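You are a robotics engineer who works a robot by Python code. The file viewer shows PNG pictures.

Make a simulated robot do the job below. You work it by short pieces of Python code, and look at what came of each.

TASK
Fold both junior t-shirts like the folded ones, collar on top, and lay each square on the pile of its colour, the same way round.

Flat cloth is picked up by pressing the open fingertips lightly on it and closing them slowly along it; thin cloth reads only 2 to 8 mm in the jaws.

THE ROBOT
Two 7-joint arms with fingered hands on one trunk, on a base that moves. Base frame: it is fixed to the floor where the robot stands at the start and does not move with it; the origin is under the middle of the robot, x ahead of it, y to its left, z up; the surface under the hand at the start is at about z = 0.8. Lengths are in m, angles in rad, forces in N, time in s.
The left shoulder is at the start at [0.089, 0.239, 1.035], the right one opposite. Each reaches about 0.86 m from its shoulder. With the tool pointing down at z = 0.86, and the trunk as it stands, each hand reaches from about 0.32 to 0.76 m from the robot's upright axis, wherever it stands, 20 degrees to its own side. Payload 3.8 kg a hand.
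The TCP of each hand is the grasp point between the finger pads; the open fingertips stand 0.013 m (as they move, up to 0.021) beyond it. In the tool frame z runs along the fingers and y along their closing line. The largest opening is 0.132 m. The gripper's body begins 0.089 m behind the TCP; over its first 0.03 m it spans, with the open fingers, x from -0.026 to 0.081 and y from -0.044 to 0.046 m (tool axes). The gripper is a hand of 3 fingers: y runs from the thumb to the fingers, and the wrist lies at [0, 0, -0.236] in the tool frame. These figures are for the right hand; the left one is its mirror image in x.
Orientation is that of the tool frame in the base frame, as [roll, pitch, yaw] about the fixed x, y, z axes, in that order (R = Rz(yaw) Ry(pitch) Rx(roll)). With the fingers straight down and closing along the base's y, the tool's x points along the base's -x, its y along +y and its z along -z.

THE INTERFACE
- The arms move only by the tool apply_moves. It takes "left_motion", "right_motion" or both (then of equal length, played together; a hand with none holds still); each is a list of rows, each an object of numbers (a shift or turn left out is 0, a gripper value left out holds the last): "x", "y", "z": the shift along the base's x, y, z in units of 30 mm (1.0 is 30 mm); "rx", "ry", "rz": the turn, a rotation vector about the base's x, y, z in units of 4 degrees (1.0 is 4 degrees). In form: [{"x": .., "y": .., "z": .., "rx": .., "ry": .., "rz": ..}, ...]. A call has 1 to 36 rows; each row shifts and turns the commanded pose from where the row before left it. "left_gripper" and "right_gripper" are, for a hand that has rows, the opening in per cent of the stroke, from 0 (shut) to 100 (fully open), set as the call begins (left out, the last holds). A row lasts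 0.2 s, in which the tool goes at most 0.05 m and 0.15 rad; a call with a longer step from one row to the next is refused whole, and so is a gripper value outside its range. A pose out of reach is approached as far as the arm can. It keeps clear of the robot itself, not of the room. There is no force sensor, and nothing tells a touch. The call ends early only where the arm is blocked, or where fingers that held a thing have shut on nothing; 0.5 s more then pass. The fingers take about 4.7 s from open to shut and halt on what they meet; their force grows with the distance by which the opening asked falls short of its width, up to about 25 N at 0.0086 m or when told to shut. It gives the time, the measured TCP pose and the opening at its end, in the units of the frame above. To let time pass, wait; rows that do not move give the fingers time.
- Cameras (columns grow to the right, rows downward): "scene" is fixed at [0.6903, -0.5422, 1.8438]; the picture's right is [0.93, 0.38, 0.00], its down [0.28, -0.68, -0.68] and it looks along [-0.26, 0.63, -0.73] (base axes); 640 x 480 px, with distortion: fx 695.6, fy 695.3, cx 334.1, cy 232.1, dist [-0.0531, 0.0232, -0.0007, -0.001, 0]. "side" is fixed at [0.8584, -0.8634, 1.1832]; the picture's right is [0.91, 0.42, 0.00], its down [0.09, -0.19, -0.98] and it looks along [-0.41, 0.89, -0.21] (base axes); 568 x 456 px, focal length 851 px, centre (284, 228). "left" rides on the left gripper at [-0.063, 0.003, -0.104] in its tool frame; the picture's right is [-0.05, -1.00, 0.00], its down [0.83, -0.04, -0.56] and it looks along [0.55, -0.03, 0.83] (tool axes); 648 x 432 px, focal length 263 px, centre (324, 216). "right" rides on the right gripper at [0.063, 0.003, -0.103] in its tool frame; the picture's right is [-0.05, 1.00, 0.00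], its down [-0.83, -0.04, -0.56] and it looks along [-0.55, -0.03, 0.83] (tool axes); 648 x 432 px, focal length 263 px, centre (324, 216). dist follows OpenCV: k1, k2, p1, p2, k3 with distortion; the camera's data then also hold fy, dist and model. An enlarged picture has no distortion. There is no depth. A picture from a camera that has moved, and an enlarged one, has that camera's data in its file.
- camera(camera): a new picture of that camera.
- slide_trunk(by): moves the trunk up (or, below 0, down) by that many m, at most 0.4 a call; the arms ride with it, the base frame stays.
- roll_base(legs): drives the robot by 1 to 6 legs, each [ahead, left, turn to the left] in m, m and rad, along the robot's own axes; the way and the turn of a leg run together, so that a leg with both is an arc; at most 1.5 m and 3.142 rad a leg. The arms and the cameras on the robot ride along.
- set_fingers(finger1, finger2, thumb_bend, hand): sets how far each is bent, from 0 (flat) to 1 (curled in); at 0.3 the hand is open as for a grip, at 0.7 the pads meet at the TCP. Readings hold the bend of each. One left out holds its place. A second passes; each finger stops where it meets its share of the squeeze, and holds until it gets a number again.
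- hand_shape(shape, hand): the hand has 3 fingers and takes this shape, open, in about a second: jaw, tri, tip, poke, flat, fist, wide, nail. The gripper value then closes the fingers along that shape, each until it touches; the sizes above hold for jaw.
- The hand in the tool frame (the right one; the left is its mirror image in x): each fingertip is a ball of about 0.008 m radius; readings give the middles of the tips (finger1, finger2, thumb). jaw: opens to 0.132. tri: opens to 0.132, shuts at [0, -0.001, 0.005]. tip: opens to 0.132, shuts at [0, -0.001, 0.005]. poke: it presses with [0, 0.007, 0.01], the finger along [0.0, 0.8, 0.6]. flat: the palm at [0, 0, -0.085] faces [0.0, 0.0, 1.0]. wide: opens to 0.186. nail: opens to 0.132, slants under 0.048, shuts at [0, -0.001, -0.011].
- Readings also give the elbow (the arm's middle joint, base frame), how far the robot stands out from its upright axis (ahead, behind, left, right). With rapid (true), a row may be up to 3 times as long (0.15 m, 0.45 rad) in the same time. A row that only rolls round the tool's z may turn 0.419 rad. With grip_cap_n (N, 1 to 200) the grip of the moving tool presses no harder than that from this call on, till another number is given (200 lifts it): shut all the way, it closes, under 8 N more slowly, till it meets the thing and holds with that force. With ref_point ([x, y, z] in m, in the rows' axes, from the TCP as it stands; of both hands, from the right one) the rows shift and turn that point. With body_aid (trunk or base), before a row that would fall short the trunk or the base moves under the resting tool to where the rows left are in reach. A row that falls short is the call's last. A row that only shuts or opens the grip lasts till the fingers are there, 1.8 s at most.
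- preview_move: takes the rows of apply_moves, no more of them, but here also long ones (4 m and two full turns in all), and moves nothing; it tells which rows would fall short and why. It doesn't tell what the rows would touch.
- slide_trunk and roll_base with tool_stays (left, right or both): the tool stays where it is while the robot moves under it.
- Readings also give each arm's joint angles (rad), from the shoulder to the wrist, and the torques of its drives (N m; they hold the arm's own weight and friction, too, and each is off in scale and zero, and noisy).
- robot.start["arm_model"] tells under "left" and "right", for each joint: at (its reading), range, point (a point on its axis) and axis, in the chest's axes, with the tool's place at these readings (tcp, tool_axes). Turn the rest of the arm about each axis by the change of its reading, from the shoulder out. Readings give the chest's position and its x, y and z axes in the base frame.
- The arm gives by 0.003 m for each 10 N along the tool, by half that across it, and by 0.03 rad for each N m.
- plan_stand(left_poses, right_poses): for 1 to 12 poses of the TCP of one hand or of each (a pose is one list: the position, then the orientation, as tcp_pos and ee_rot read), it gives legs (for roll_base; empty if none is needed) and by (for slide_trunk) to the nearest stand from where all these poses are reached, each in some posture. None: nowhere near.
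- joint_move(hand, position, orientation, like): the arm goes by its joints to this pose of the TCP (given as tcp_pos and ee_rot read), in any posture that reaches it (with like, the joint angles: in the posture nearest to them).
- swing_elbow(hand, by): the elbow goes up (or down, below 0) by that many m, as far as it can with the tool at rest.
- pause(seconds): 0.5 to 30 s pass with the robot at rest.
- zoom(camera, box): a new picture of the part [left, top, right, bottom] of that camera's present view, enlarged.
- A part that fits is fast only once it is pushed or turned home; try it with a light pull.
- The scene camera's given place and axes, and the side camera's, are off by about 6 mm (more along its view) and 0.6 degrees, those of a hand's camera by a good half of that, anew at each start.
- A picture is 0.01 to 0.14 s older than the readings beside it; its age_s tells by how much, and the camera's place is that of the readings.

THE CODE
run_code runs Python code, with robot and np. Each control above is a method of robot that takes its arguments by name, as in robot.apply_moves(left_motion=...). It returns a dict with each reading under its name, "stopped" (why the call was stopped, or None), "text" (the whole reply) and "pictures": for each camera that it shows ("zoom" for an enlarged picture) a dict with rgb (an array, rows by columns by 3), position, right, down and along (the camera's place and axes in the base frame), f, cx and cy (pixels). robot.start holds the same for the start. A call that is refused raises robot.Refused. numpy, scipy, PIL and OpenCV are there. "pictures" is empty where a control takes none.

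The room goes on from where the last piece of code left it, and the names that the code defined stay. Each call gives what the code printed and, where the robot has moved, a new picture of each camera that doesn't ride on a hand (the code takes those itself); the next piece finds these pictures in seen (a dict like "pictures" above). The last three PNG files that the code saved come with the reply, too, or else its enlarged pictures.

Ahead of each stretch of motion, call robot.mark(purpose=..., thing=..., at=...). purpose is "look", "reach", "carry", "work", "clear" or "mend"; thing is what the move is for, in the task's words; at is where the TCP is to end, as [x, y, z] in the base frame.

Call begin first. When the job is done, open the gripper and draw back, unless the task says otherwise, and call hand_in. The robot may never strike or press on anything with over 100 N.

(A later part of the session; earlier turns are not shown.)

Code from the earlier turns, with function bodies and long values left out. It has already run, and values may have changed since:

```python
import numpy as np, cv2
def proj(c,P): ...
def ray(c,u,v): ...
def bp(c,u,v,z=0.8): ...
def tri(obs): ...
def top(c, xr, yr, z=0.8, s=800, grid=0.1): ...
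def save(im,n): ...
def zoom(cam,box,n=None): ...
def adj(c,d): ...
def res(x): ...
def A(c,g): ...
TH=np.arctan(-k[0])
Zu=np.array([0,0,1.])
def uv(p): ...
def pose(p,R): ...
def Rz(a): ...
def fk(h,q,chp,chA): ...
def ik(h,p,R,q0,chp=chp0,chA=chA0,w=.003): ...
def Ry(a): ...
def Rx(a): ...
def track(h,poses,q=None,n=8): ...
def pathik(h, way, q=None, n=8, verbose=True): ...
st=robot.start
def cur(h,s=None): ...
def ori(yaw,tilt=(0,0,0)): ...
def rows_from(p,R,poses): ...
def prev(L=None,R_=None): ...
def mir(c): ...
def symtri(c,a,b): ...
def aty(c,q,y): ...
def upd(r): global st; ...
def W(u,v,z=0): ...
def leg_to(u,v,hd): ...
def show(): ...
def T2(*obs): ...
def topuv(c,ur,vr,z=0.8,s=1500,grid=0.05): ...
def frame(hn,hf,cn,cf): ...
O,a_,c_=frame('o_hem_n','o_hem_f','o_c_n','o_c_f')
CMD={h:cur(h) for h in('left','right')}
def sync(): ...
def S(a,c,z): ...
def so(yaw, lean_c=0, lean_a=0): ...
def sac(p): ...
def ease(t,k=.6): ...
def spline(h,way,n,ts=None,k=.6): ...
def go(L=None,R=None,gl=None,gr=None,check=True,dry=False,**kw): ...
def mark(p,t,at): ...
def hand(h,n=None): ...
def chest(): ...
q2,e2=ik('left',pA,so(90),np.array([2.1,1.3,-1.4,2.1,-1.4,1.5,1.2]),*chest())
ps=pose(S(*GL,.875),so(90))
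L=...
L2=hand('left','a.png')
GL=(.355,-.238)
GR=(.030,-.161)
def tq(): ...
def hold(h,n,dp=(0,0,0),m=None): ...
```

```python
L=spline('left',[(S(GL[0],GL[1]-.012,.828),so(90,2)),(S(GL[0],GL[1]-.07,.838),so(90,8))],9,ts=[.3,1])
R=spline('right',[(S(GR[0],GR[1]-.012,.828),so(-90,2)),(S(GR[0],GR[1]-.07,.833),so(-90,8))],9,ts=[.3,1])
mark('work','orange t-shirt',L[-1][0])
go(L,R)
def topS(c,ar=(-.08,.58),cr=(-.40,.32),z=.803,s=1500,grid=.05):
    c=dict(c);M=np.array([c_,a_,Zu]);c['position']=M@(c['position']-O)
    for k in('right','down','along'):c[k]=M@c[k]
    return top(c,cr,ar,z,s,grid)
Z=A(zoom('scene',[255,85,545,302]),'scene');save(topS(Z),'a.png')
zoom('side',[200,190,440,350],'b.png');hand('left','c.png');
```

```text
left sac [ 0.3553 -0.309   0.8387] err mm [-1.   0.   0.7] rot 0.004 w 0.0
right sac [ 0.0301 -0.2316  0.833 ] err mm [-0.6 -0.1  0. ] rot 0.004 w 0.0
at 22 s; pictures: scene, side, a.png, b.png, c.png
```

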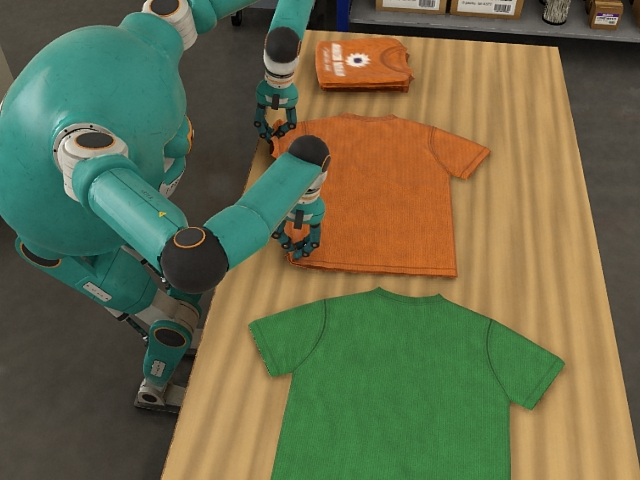

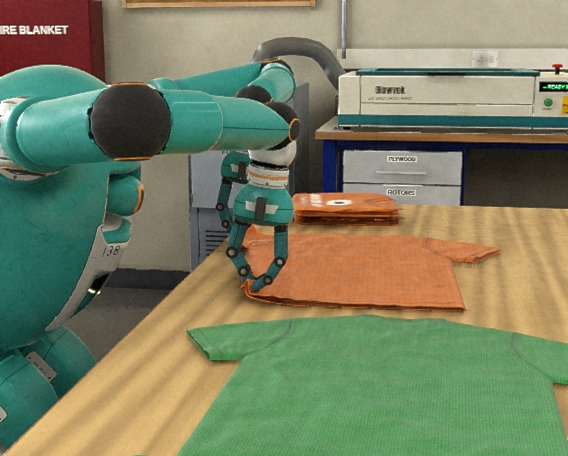

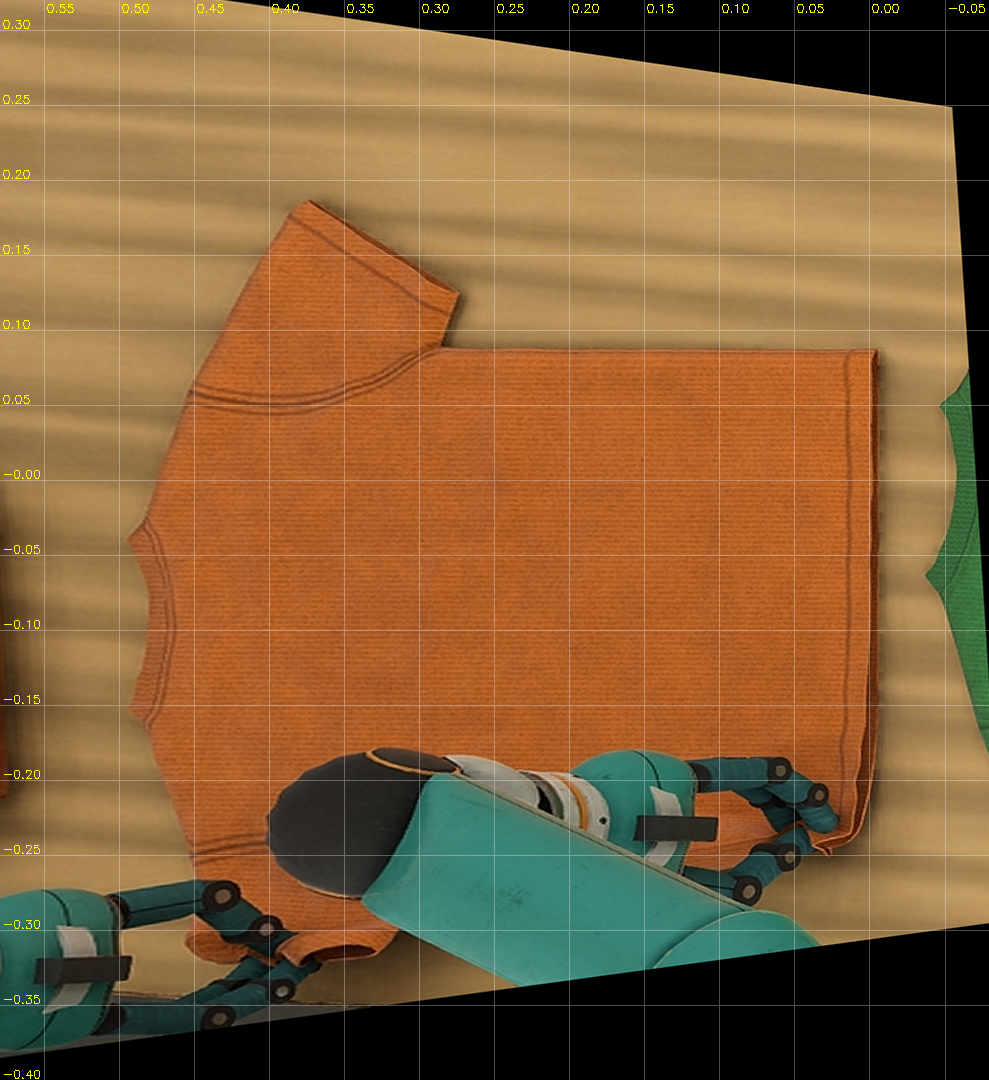

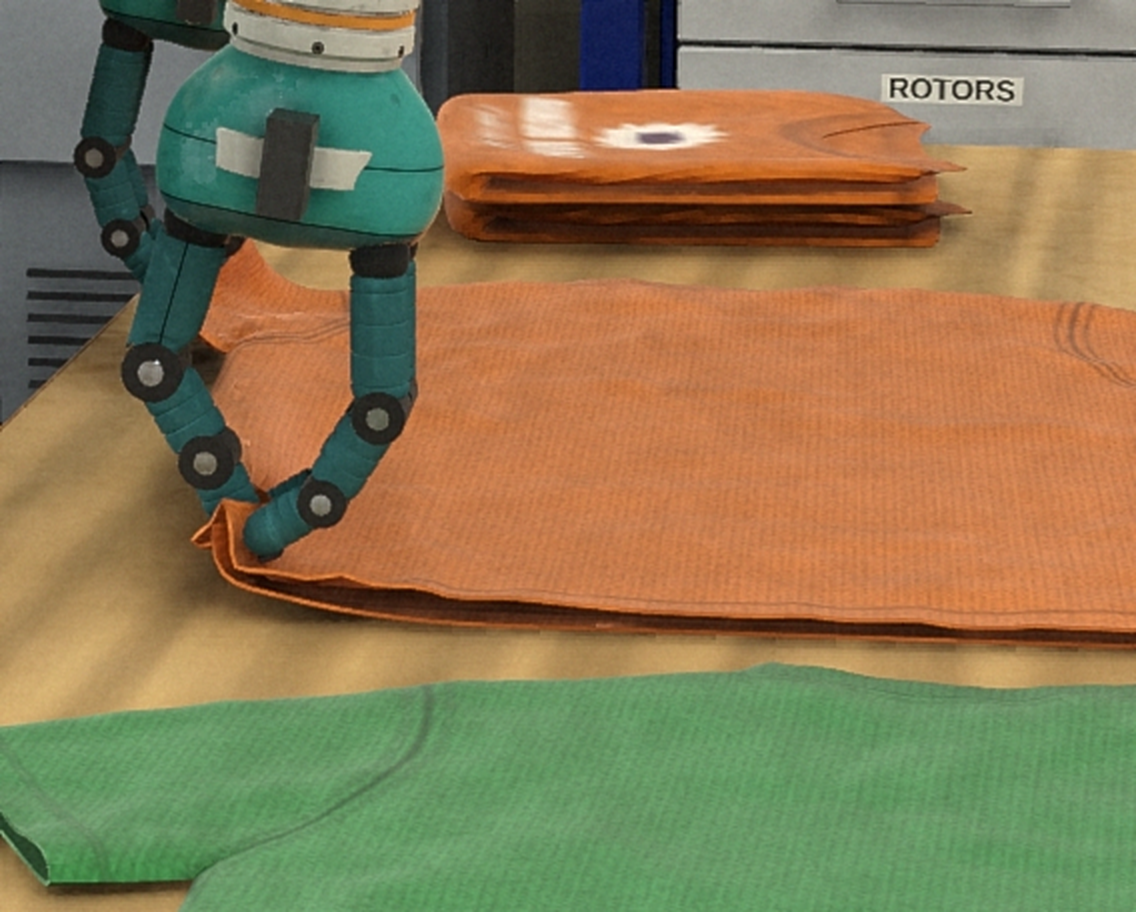

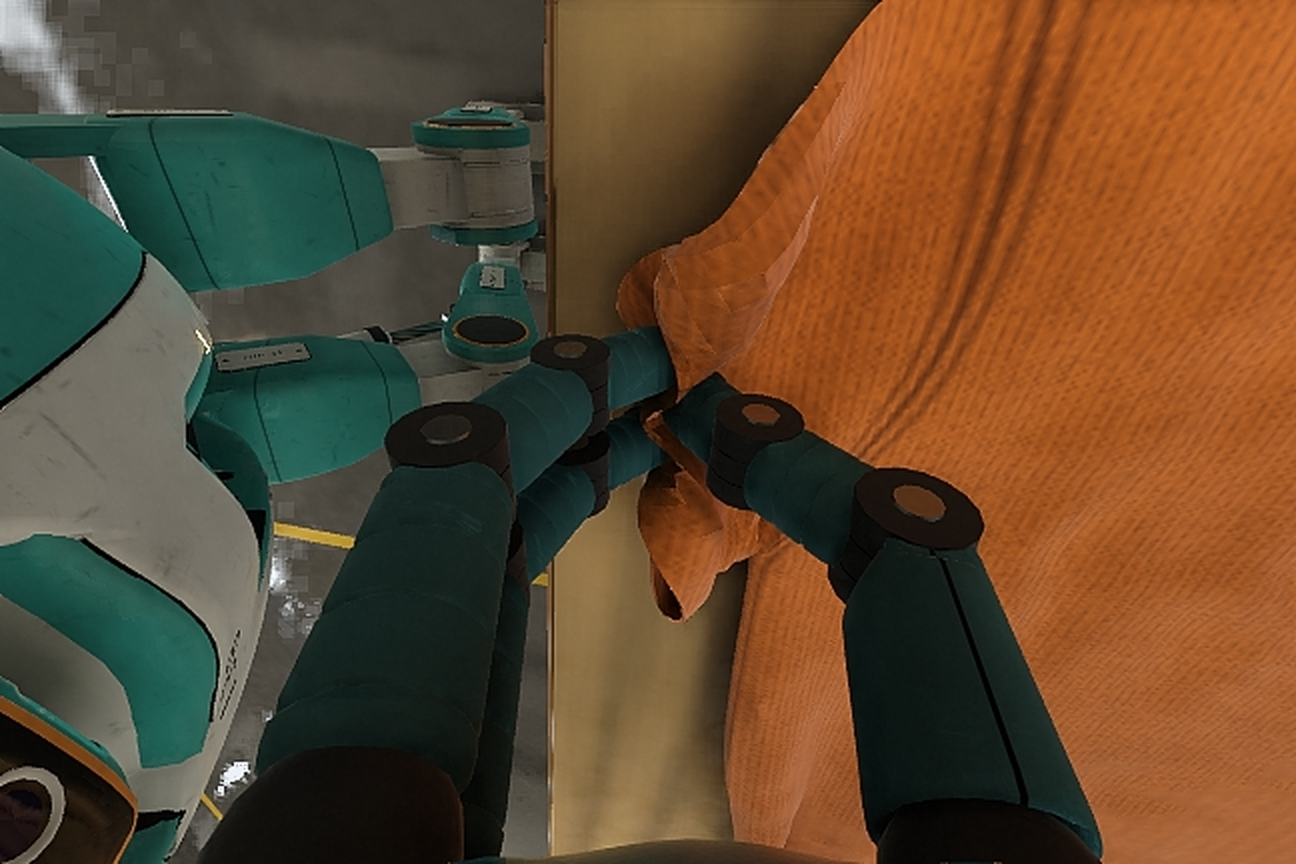

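```python
O=O-0.096*c_-0.002*a_
def arc(h,a1,c1,z1,ztop,yaw,lean0,lean1,n):
    p0=CMD[h][0];a0,c0,z0=(p0-O)@a_,(p0-O)@c_,p0[2];out=[]
    for t in ease(np.arange(1,n+1)/n,.7):
        th=np.pi*t;s=(1-np.cos(th))/2;s=.75*s+.25*t
        zb=z0+(z1-z0)*s
        out.append((S(a0+(a1-a0)*s,c0+(c1-c0)*s,zb+(ztop-(z0+z1)/2)*np.sin(th)),so(yaw,lean0+(lean1-lean0)*t)))
    return out
L=arc('left',.357,.036,.832,.935,90,8,33,18)
R=arc('right',.032,-.050,.829,.858,-90,8,52,18)
mark('work','orange t-shirt',L[-1][0])
go(L,R)
Z=A(zoom('scene',[255,85,545,302]),'scene');save(topS(Z,cr=(-.3,.32)),'a.png')
zoom('side',[240,190,480,350],'b.png');hand('left','c.png');
```

```text
left sac [0.3575 0.035  0.832 ] err mm [-1.1  0.2  0. ] rot 0.005 w 0.0
right sac [ 0.0324 -0.0499  0.8289] err mm [-0.   0.5 -0.1] rot 0.007 w 0.0
at 26 s; pictures: scene, side, a.png, b.png, c.png
```

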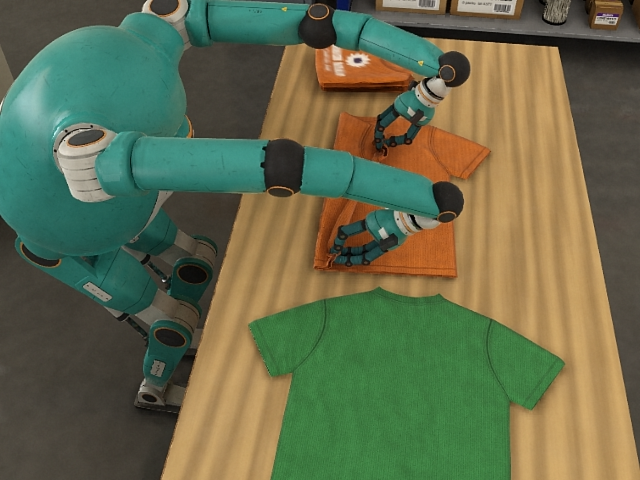

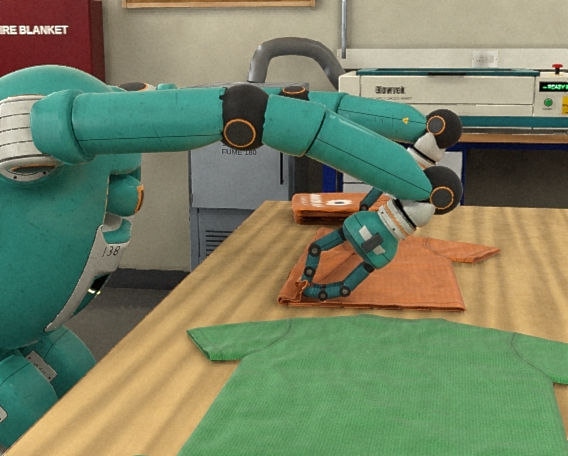

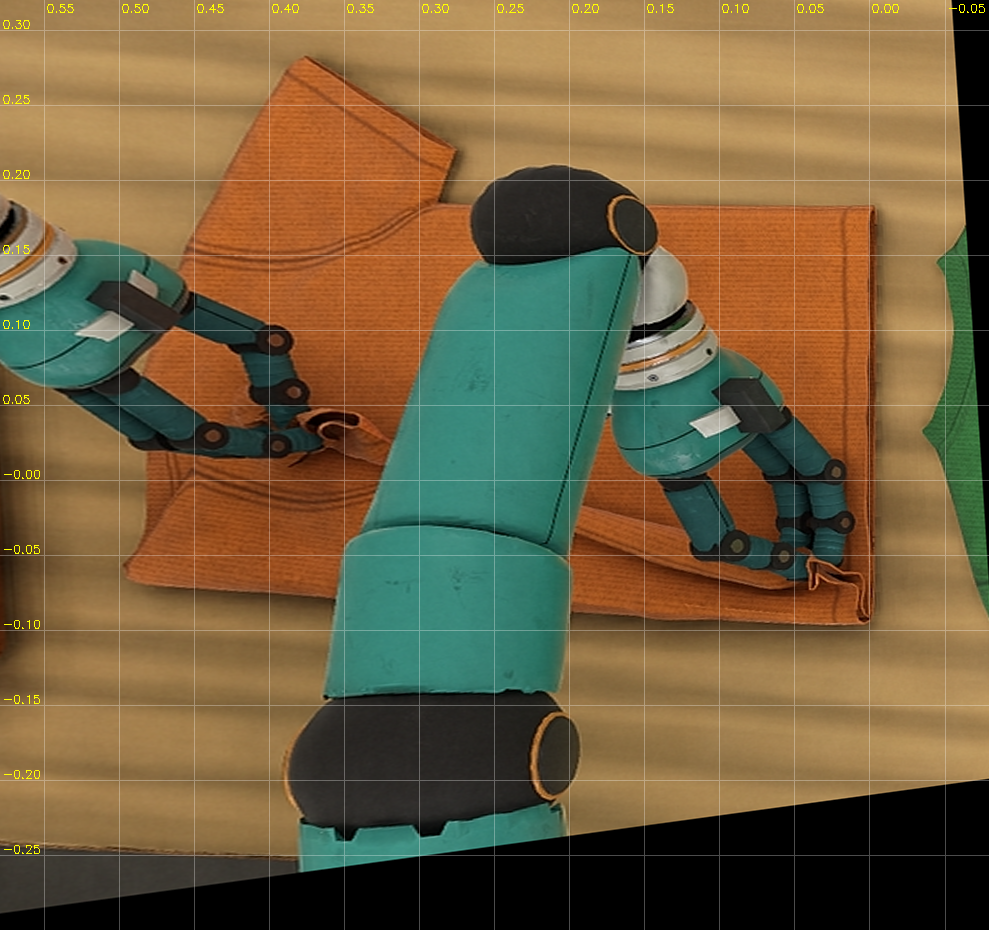

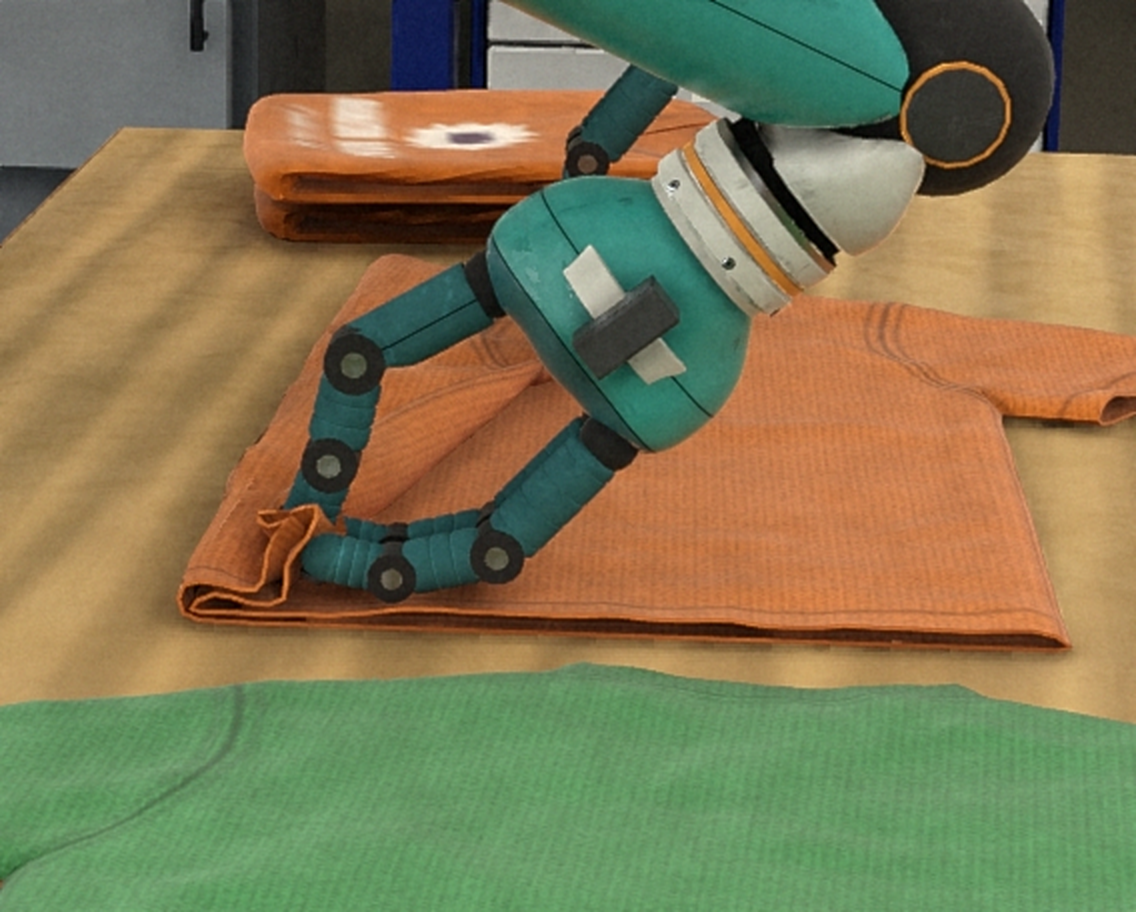

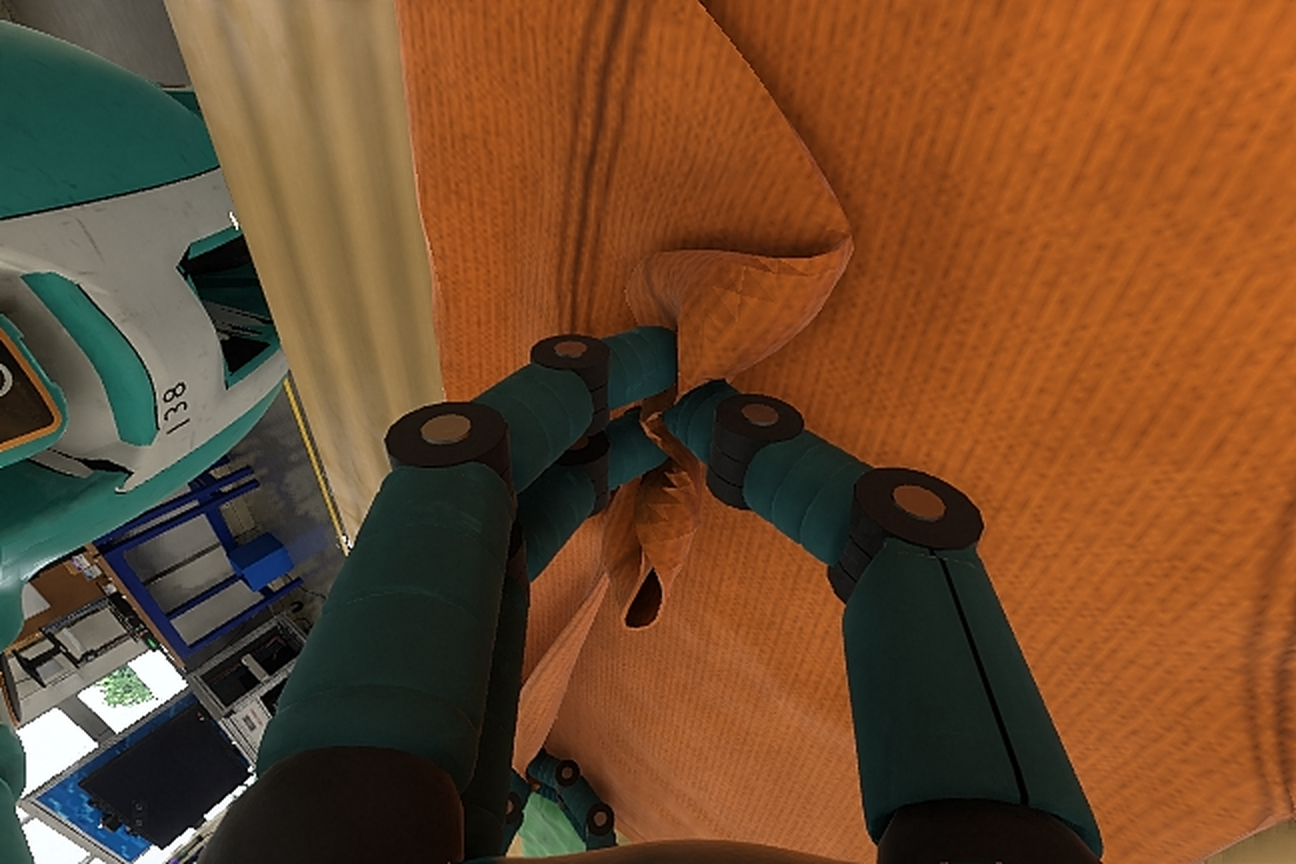

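```python
L=spline('left',[(S(.357,-.02,.918),so(90,22)),(S(.357,-.08,.945),so(90,14)),(S(.357,-.115,.932),so(90,10)),(S(.357,-.05,.878),so(90,22)),(S(.357,.018,.829),so(90,36))],24,ts=[.2,.36,.5,.75,1],k=.4)
R=spline('right',[(S(.032,-.064,.846),so(-90,46)),(S(.032,-.08,.855),so(-90,42)),(S(.032,-.088,.853),so(-90,42)),(S(.032,-.072,.84),so(-90,48)),(S(.032,-.054,.829),so(-90,55))],24,ts=[.2,.36,.5,.75,1],k=.4)
mark('mend','orange t-shirt',L[-1][0])
go(L,R)
Z=A(zoom('scene',[255,85,545,302]),'scene');save(topS(Z,cr=(-.3,.32)),'a.png')
zoom('side',[240,190,480,350],'b.png');hand('left','c.png');
```

```text
left sac [0.357  0.0177 0.8291] err mm [-0.3 -0.   0.1] rot 0.005 w 0.0
right sac [ 0.0324 -0.0577  0.8307] err mm [-3.7 -0.8  1.7] rot 0.02 w 0.0
at 31 s; pictures: scene, side, a.png, b.png, c.png
```

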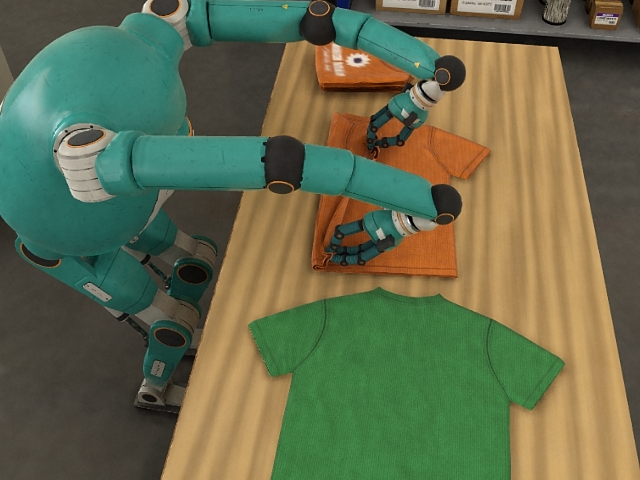

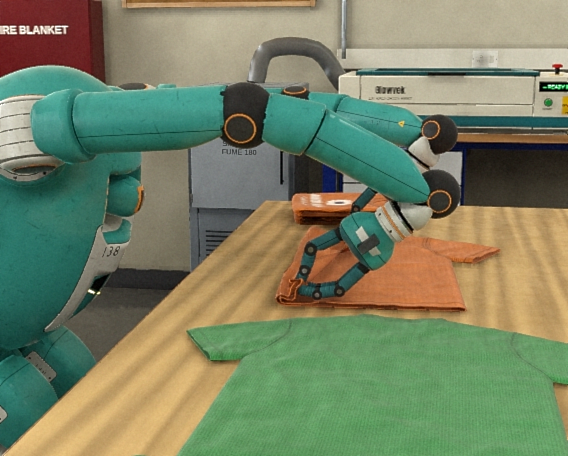

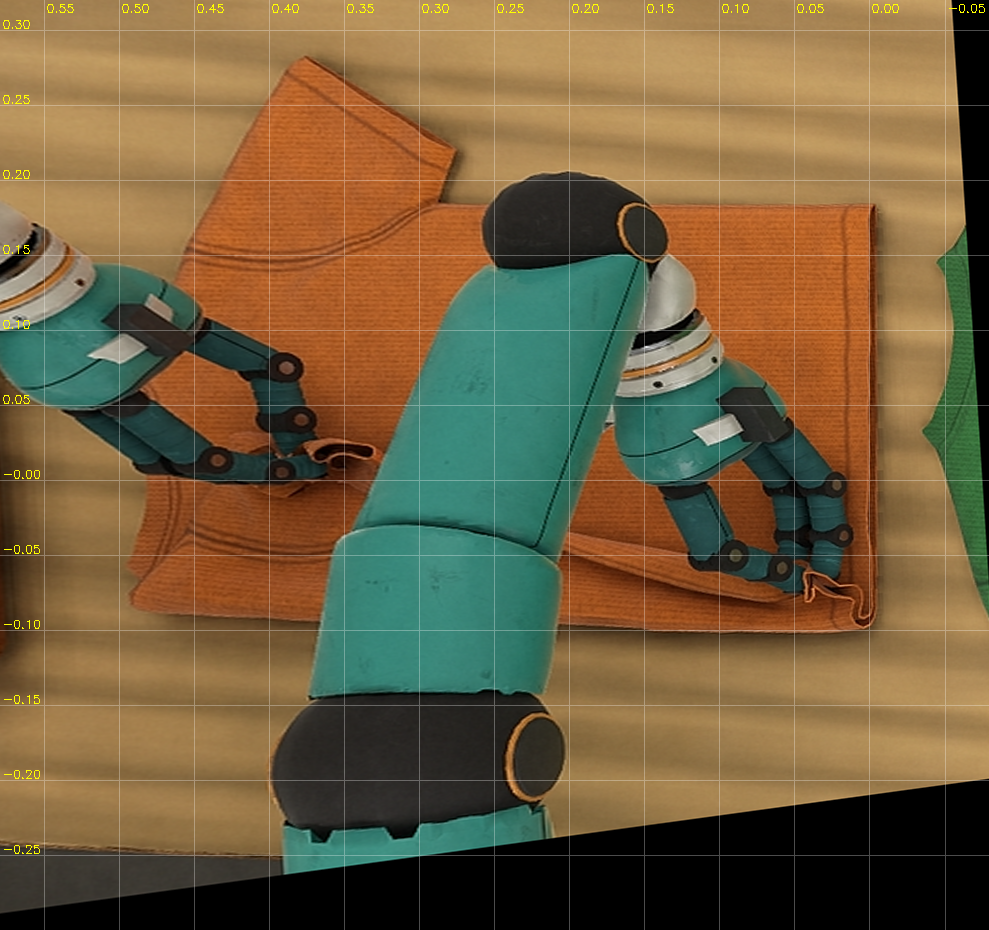

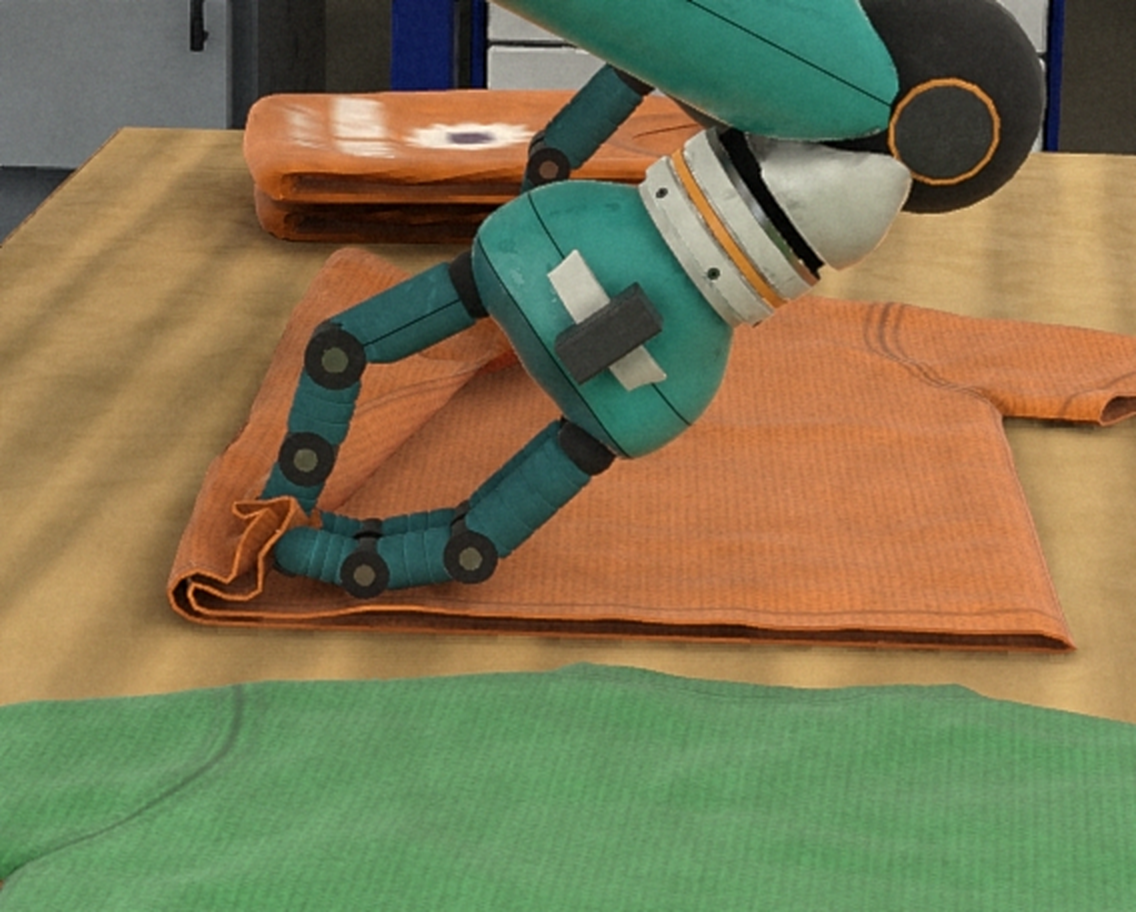

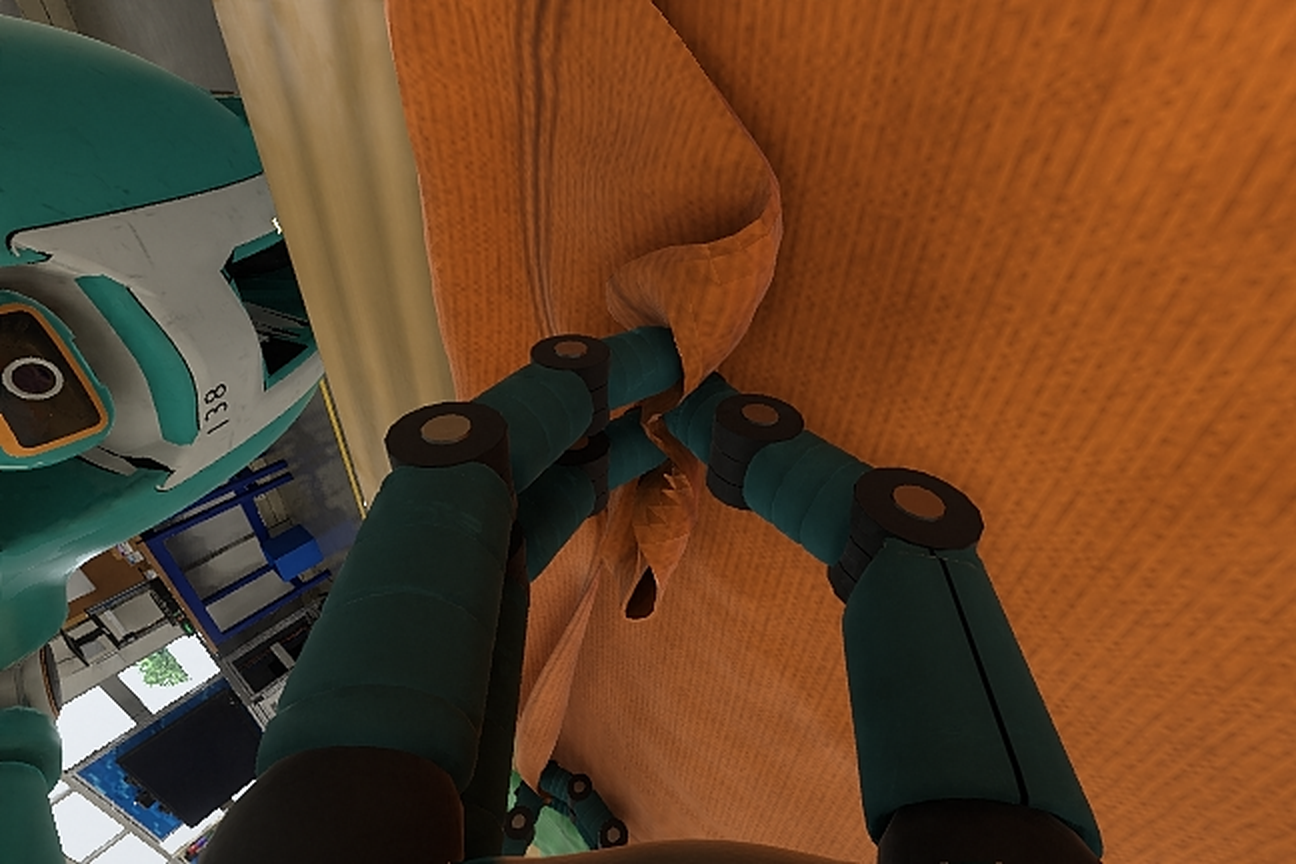

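```python
L=spline('left',[(S(.357,.026,.831),so(90,33)),(S(.357,.075,.838),so(90,18))],9,ts=[.45,1],k=.5)
R=spline('right',[(S(.032,-.044,.833),so(-90,48)),(S(.032,.005,.838),so(-90,25))],9,ts=[.45,1],k=.5)
mark('clear','orange t-shirt',L[-1][0])
go(L,R,26,26)
Z=A(zoom('scene',[255,85,545,302]),'scene');save(topS(Z,cr=(-.3,.32)),'a.png')
zoom('side',[240,190,480,350],'b.png');hand('left','c.png');
```

```text
left sac [0.3576 0.0753 0.8376] err mm [ 0.1  0.7 -0.4] rot 0.004 w 0.0346
right sac [0.0323 0.0011 0.8398] err mm [-3.8 -1.   1.8] rot 0.019 w 0.0343
at 33 s; pictures: scene, side, a.png, b.png, c.png
```

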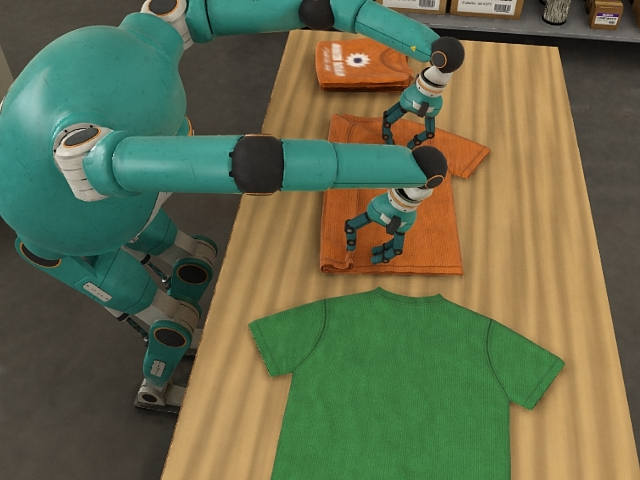

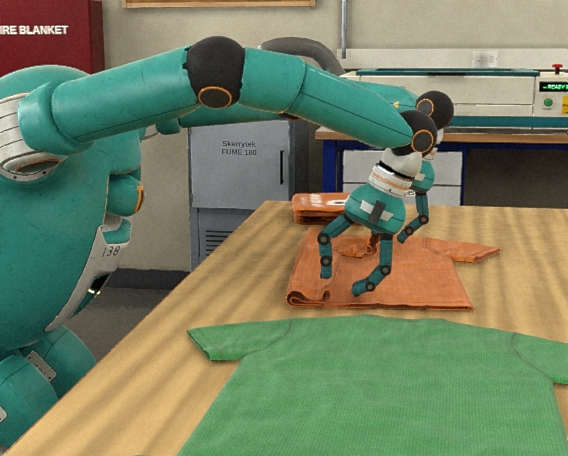

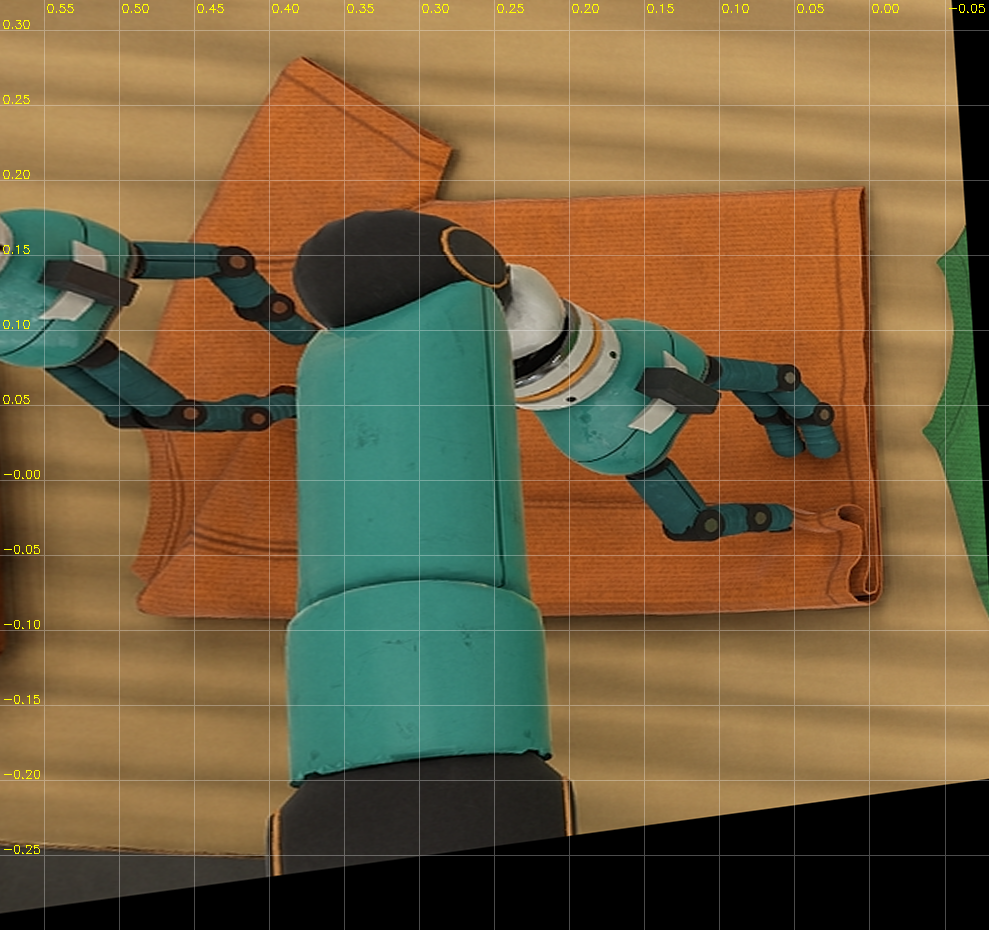

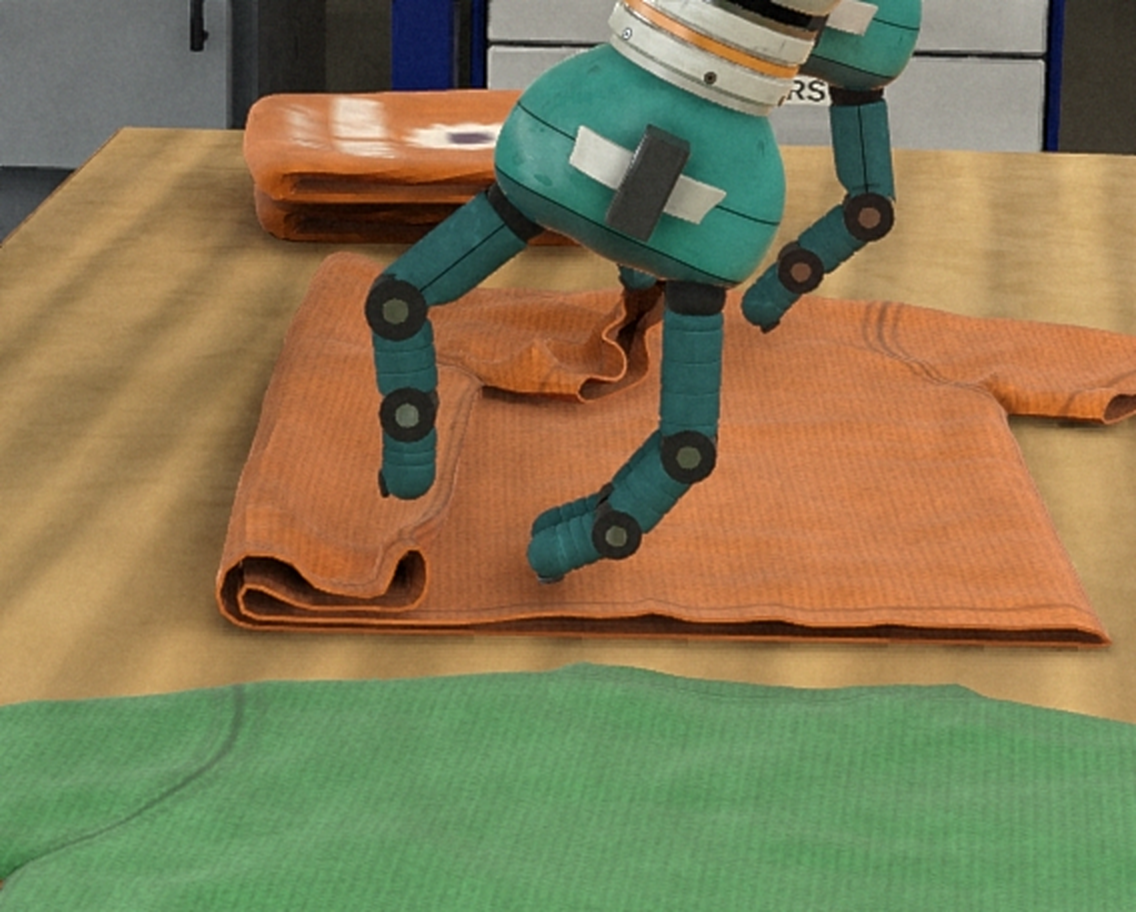

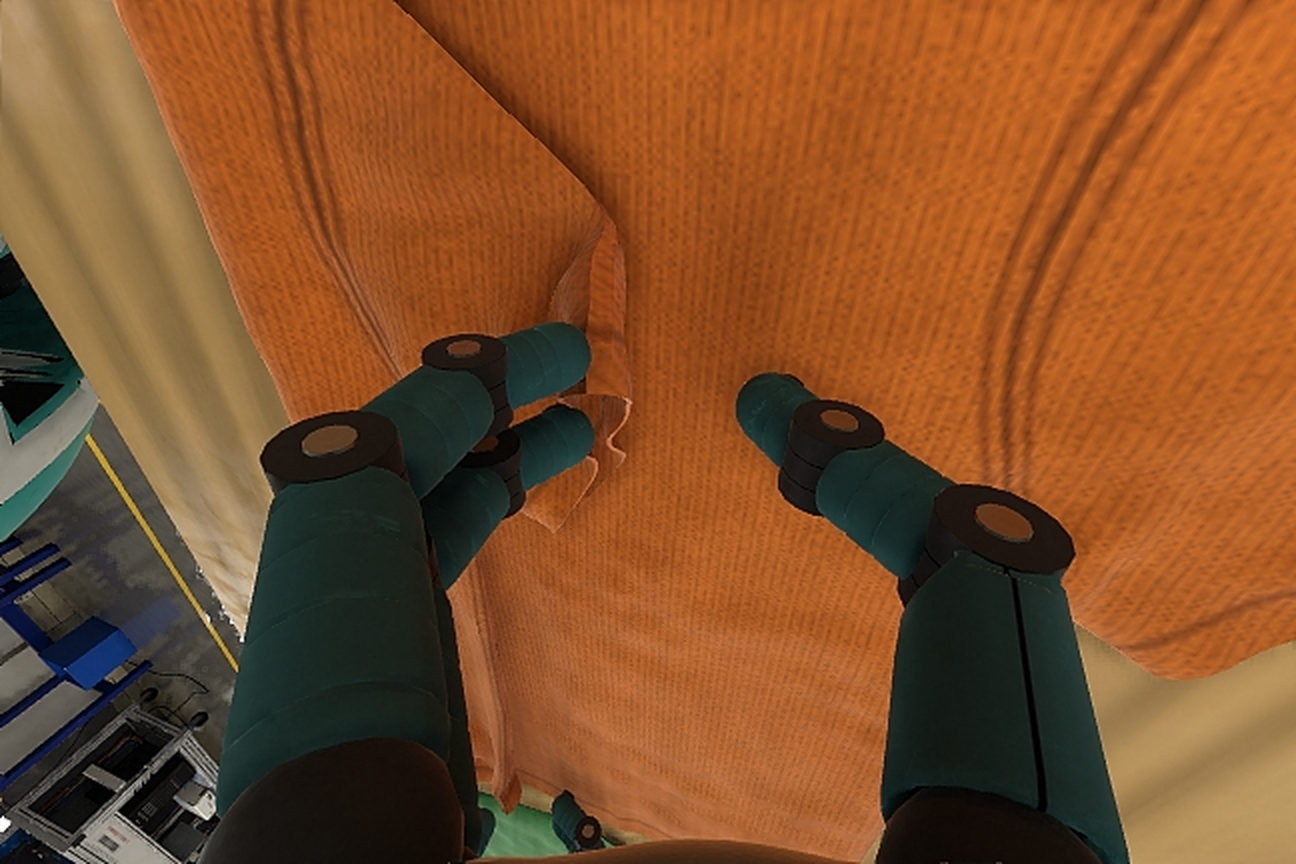

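```python
CMD['right']=cur('right')
L=spline('left',[(S(.358,.115,.834),so(90,4)),(S(.36,.150,.845),so(90,0))],7,ts=[.55,1],k=.5)
R=spline('right',[(S(.034,.04,.843),so(-90,10)),(S(.036,.080,.845),so(-90,0))],7,ts=[.55,1],k=.5)
mark('reach','orange t-shirt',S(.36,.245,.815))
go(L,R)
def roll(u,v,hd,**kw):
    x0,y0,h0=st['robot x, y, heading']
    upd(robot.roll_base(legs=[leg_to(u,v,hd)],**kw));sync();show()
roll(0.025,0.36,TH)
for h in CMD: print(h,sac(CMD[h][0]))
Z=A(zoom('scene',[255,85,545,302]),'scene');save(topS(Z,cr=(-.3,.32)),'a.png')
L3=hand('left','b.png');R3=hand('right','c.png')
```

```text
left sac [0.3599 0.1503 0.8453] err mm [ 0.4 -0.   0.3] rot 0.002 w 0.0346
right sac [0.0362 0.0791 0.8451] err mm [-0.9 -0.1  0.1] rot 0.004 w 0.0343
t 36.6 base uv [0.0292 0.355 ] hd 0.3 chest [-0.0239, 0.3651, 1.0439]
left uv [0.7135 0.5173 0.8445] w 0.0346 q [2.154, 0.693, -1.59, 0.75, -1.299, 1.513, 0.557] tips [[-0.0118, 0.026, 0.0052], [0.0119, 0.0251, 0.0048], [-0.0008, -0.0257, 0.0041]]
right uv [0.6602 0.1896 0.8448] w 0.0343 q [2.393, 0.873, -2.049, 1.206, -0.99, 1.244, -2.562] tips [[0.0125, 0.0251, 0.0048], [-0.0117, 0.0247, 0.0058], [0.0006, -0.0266, 0.0042]]
left [0.3547 0.2456 0.8445]
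right [0.0304 0.1747 0.8448]
at 37 s; pictures: scene, side, a.png, b.png, c.png
```

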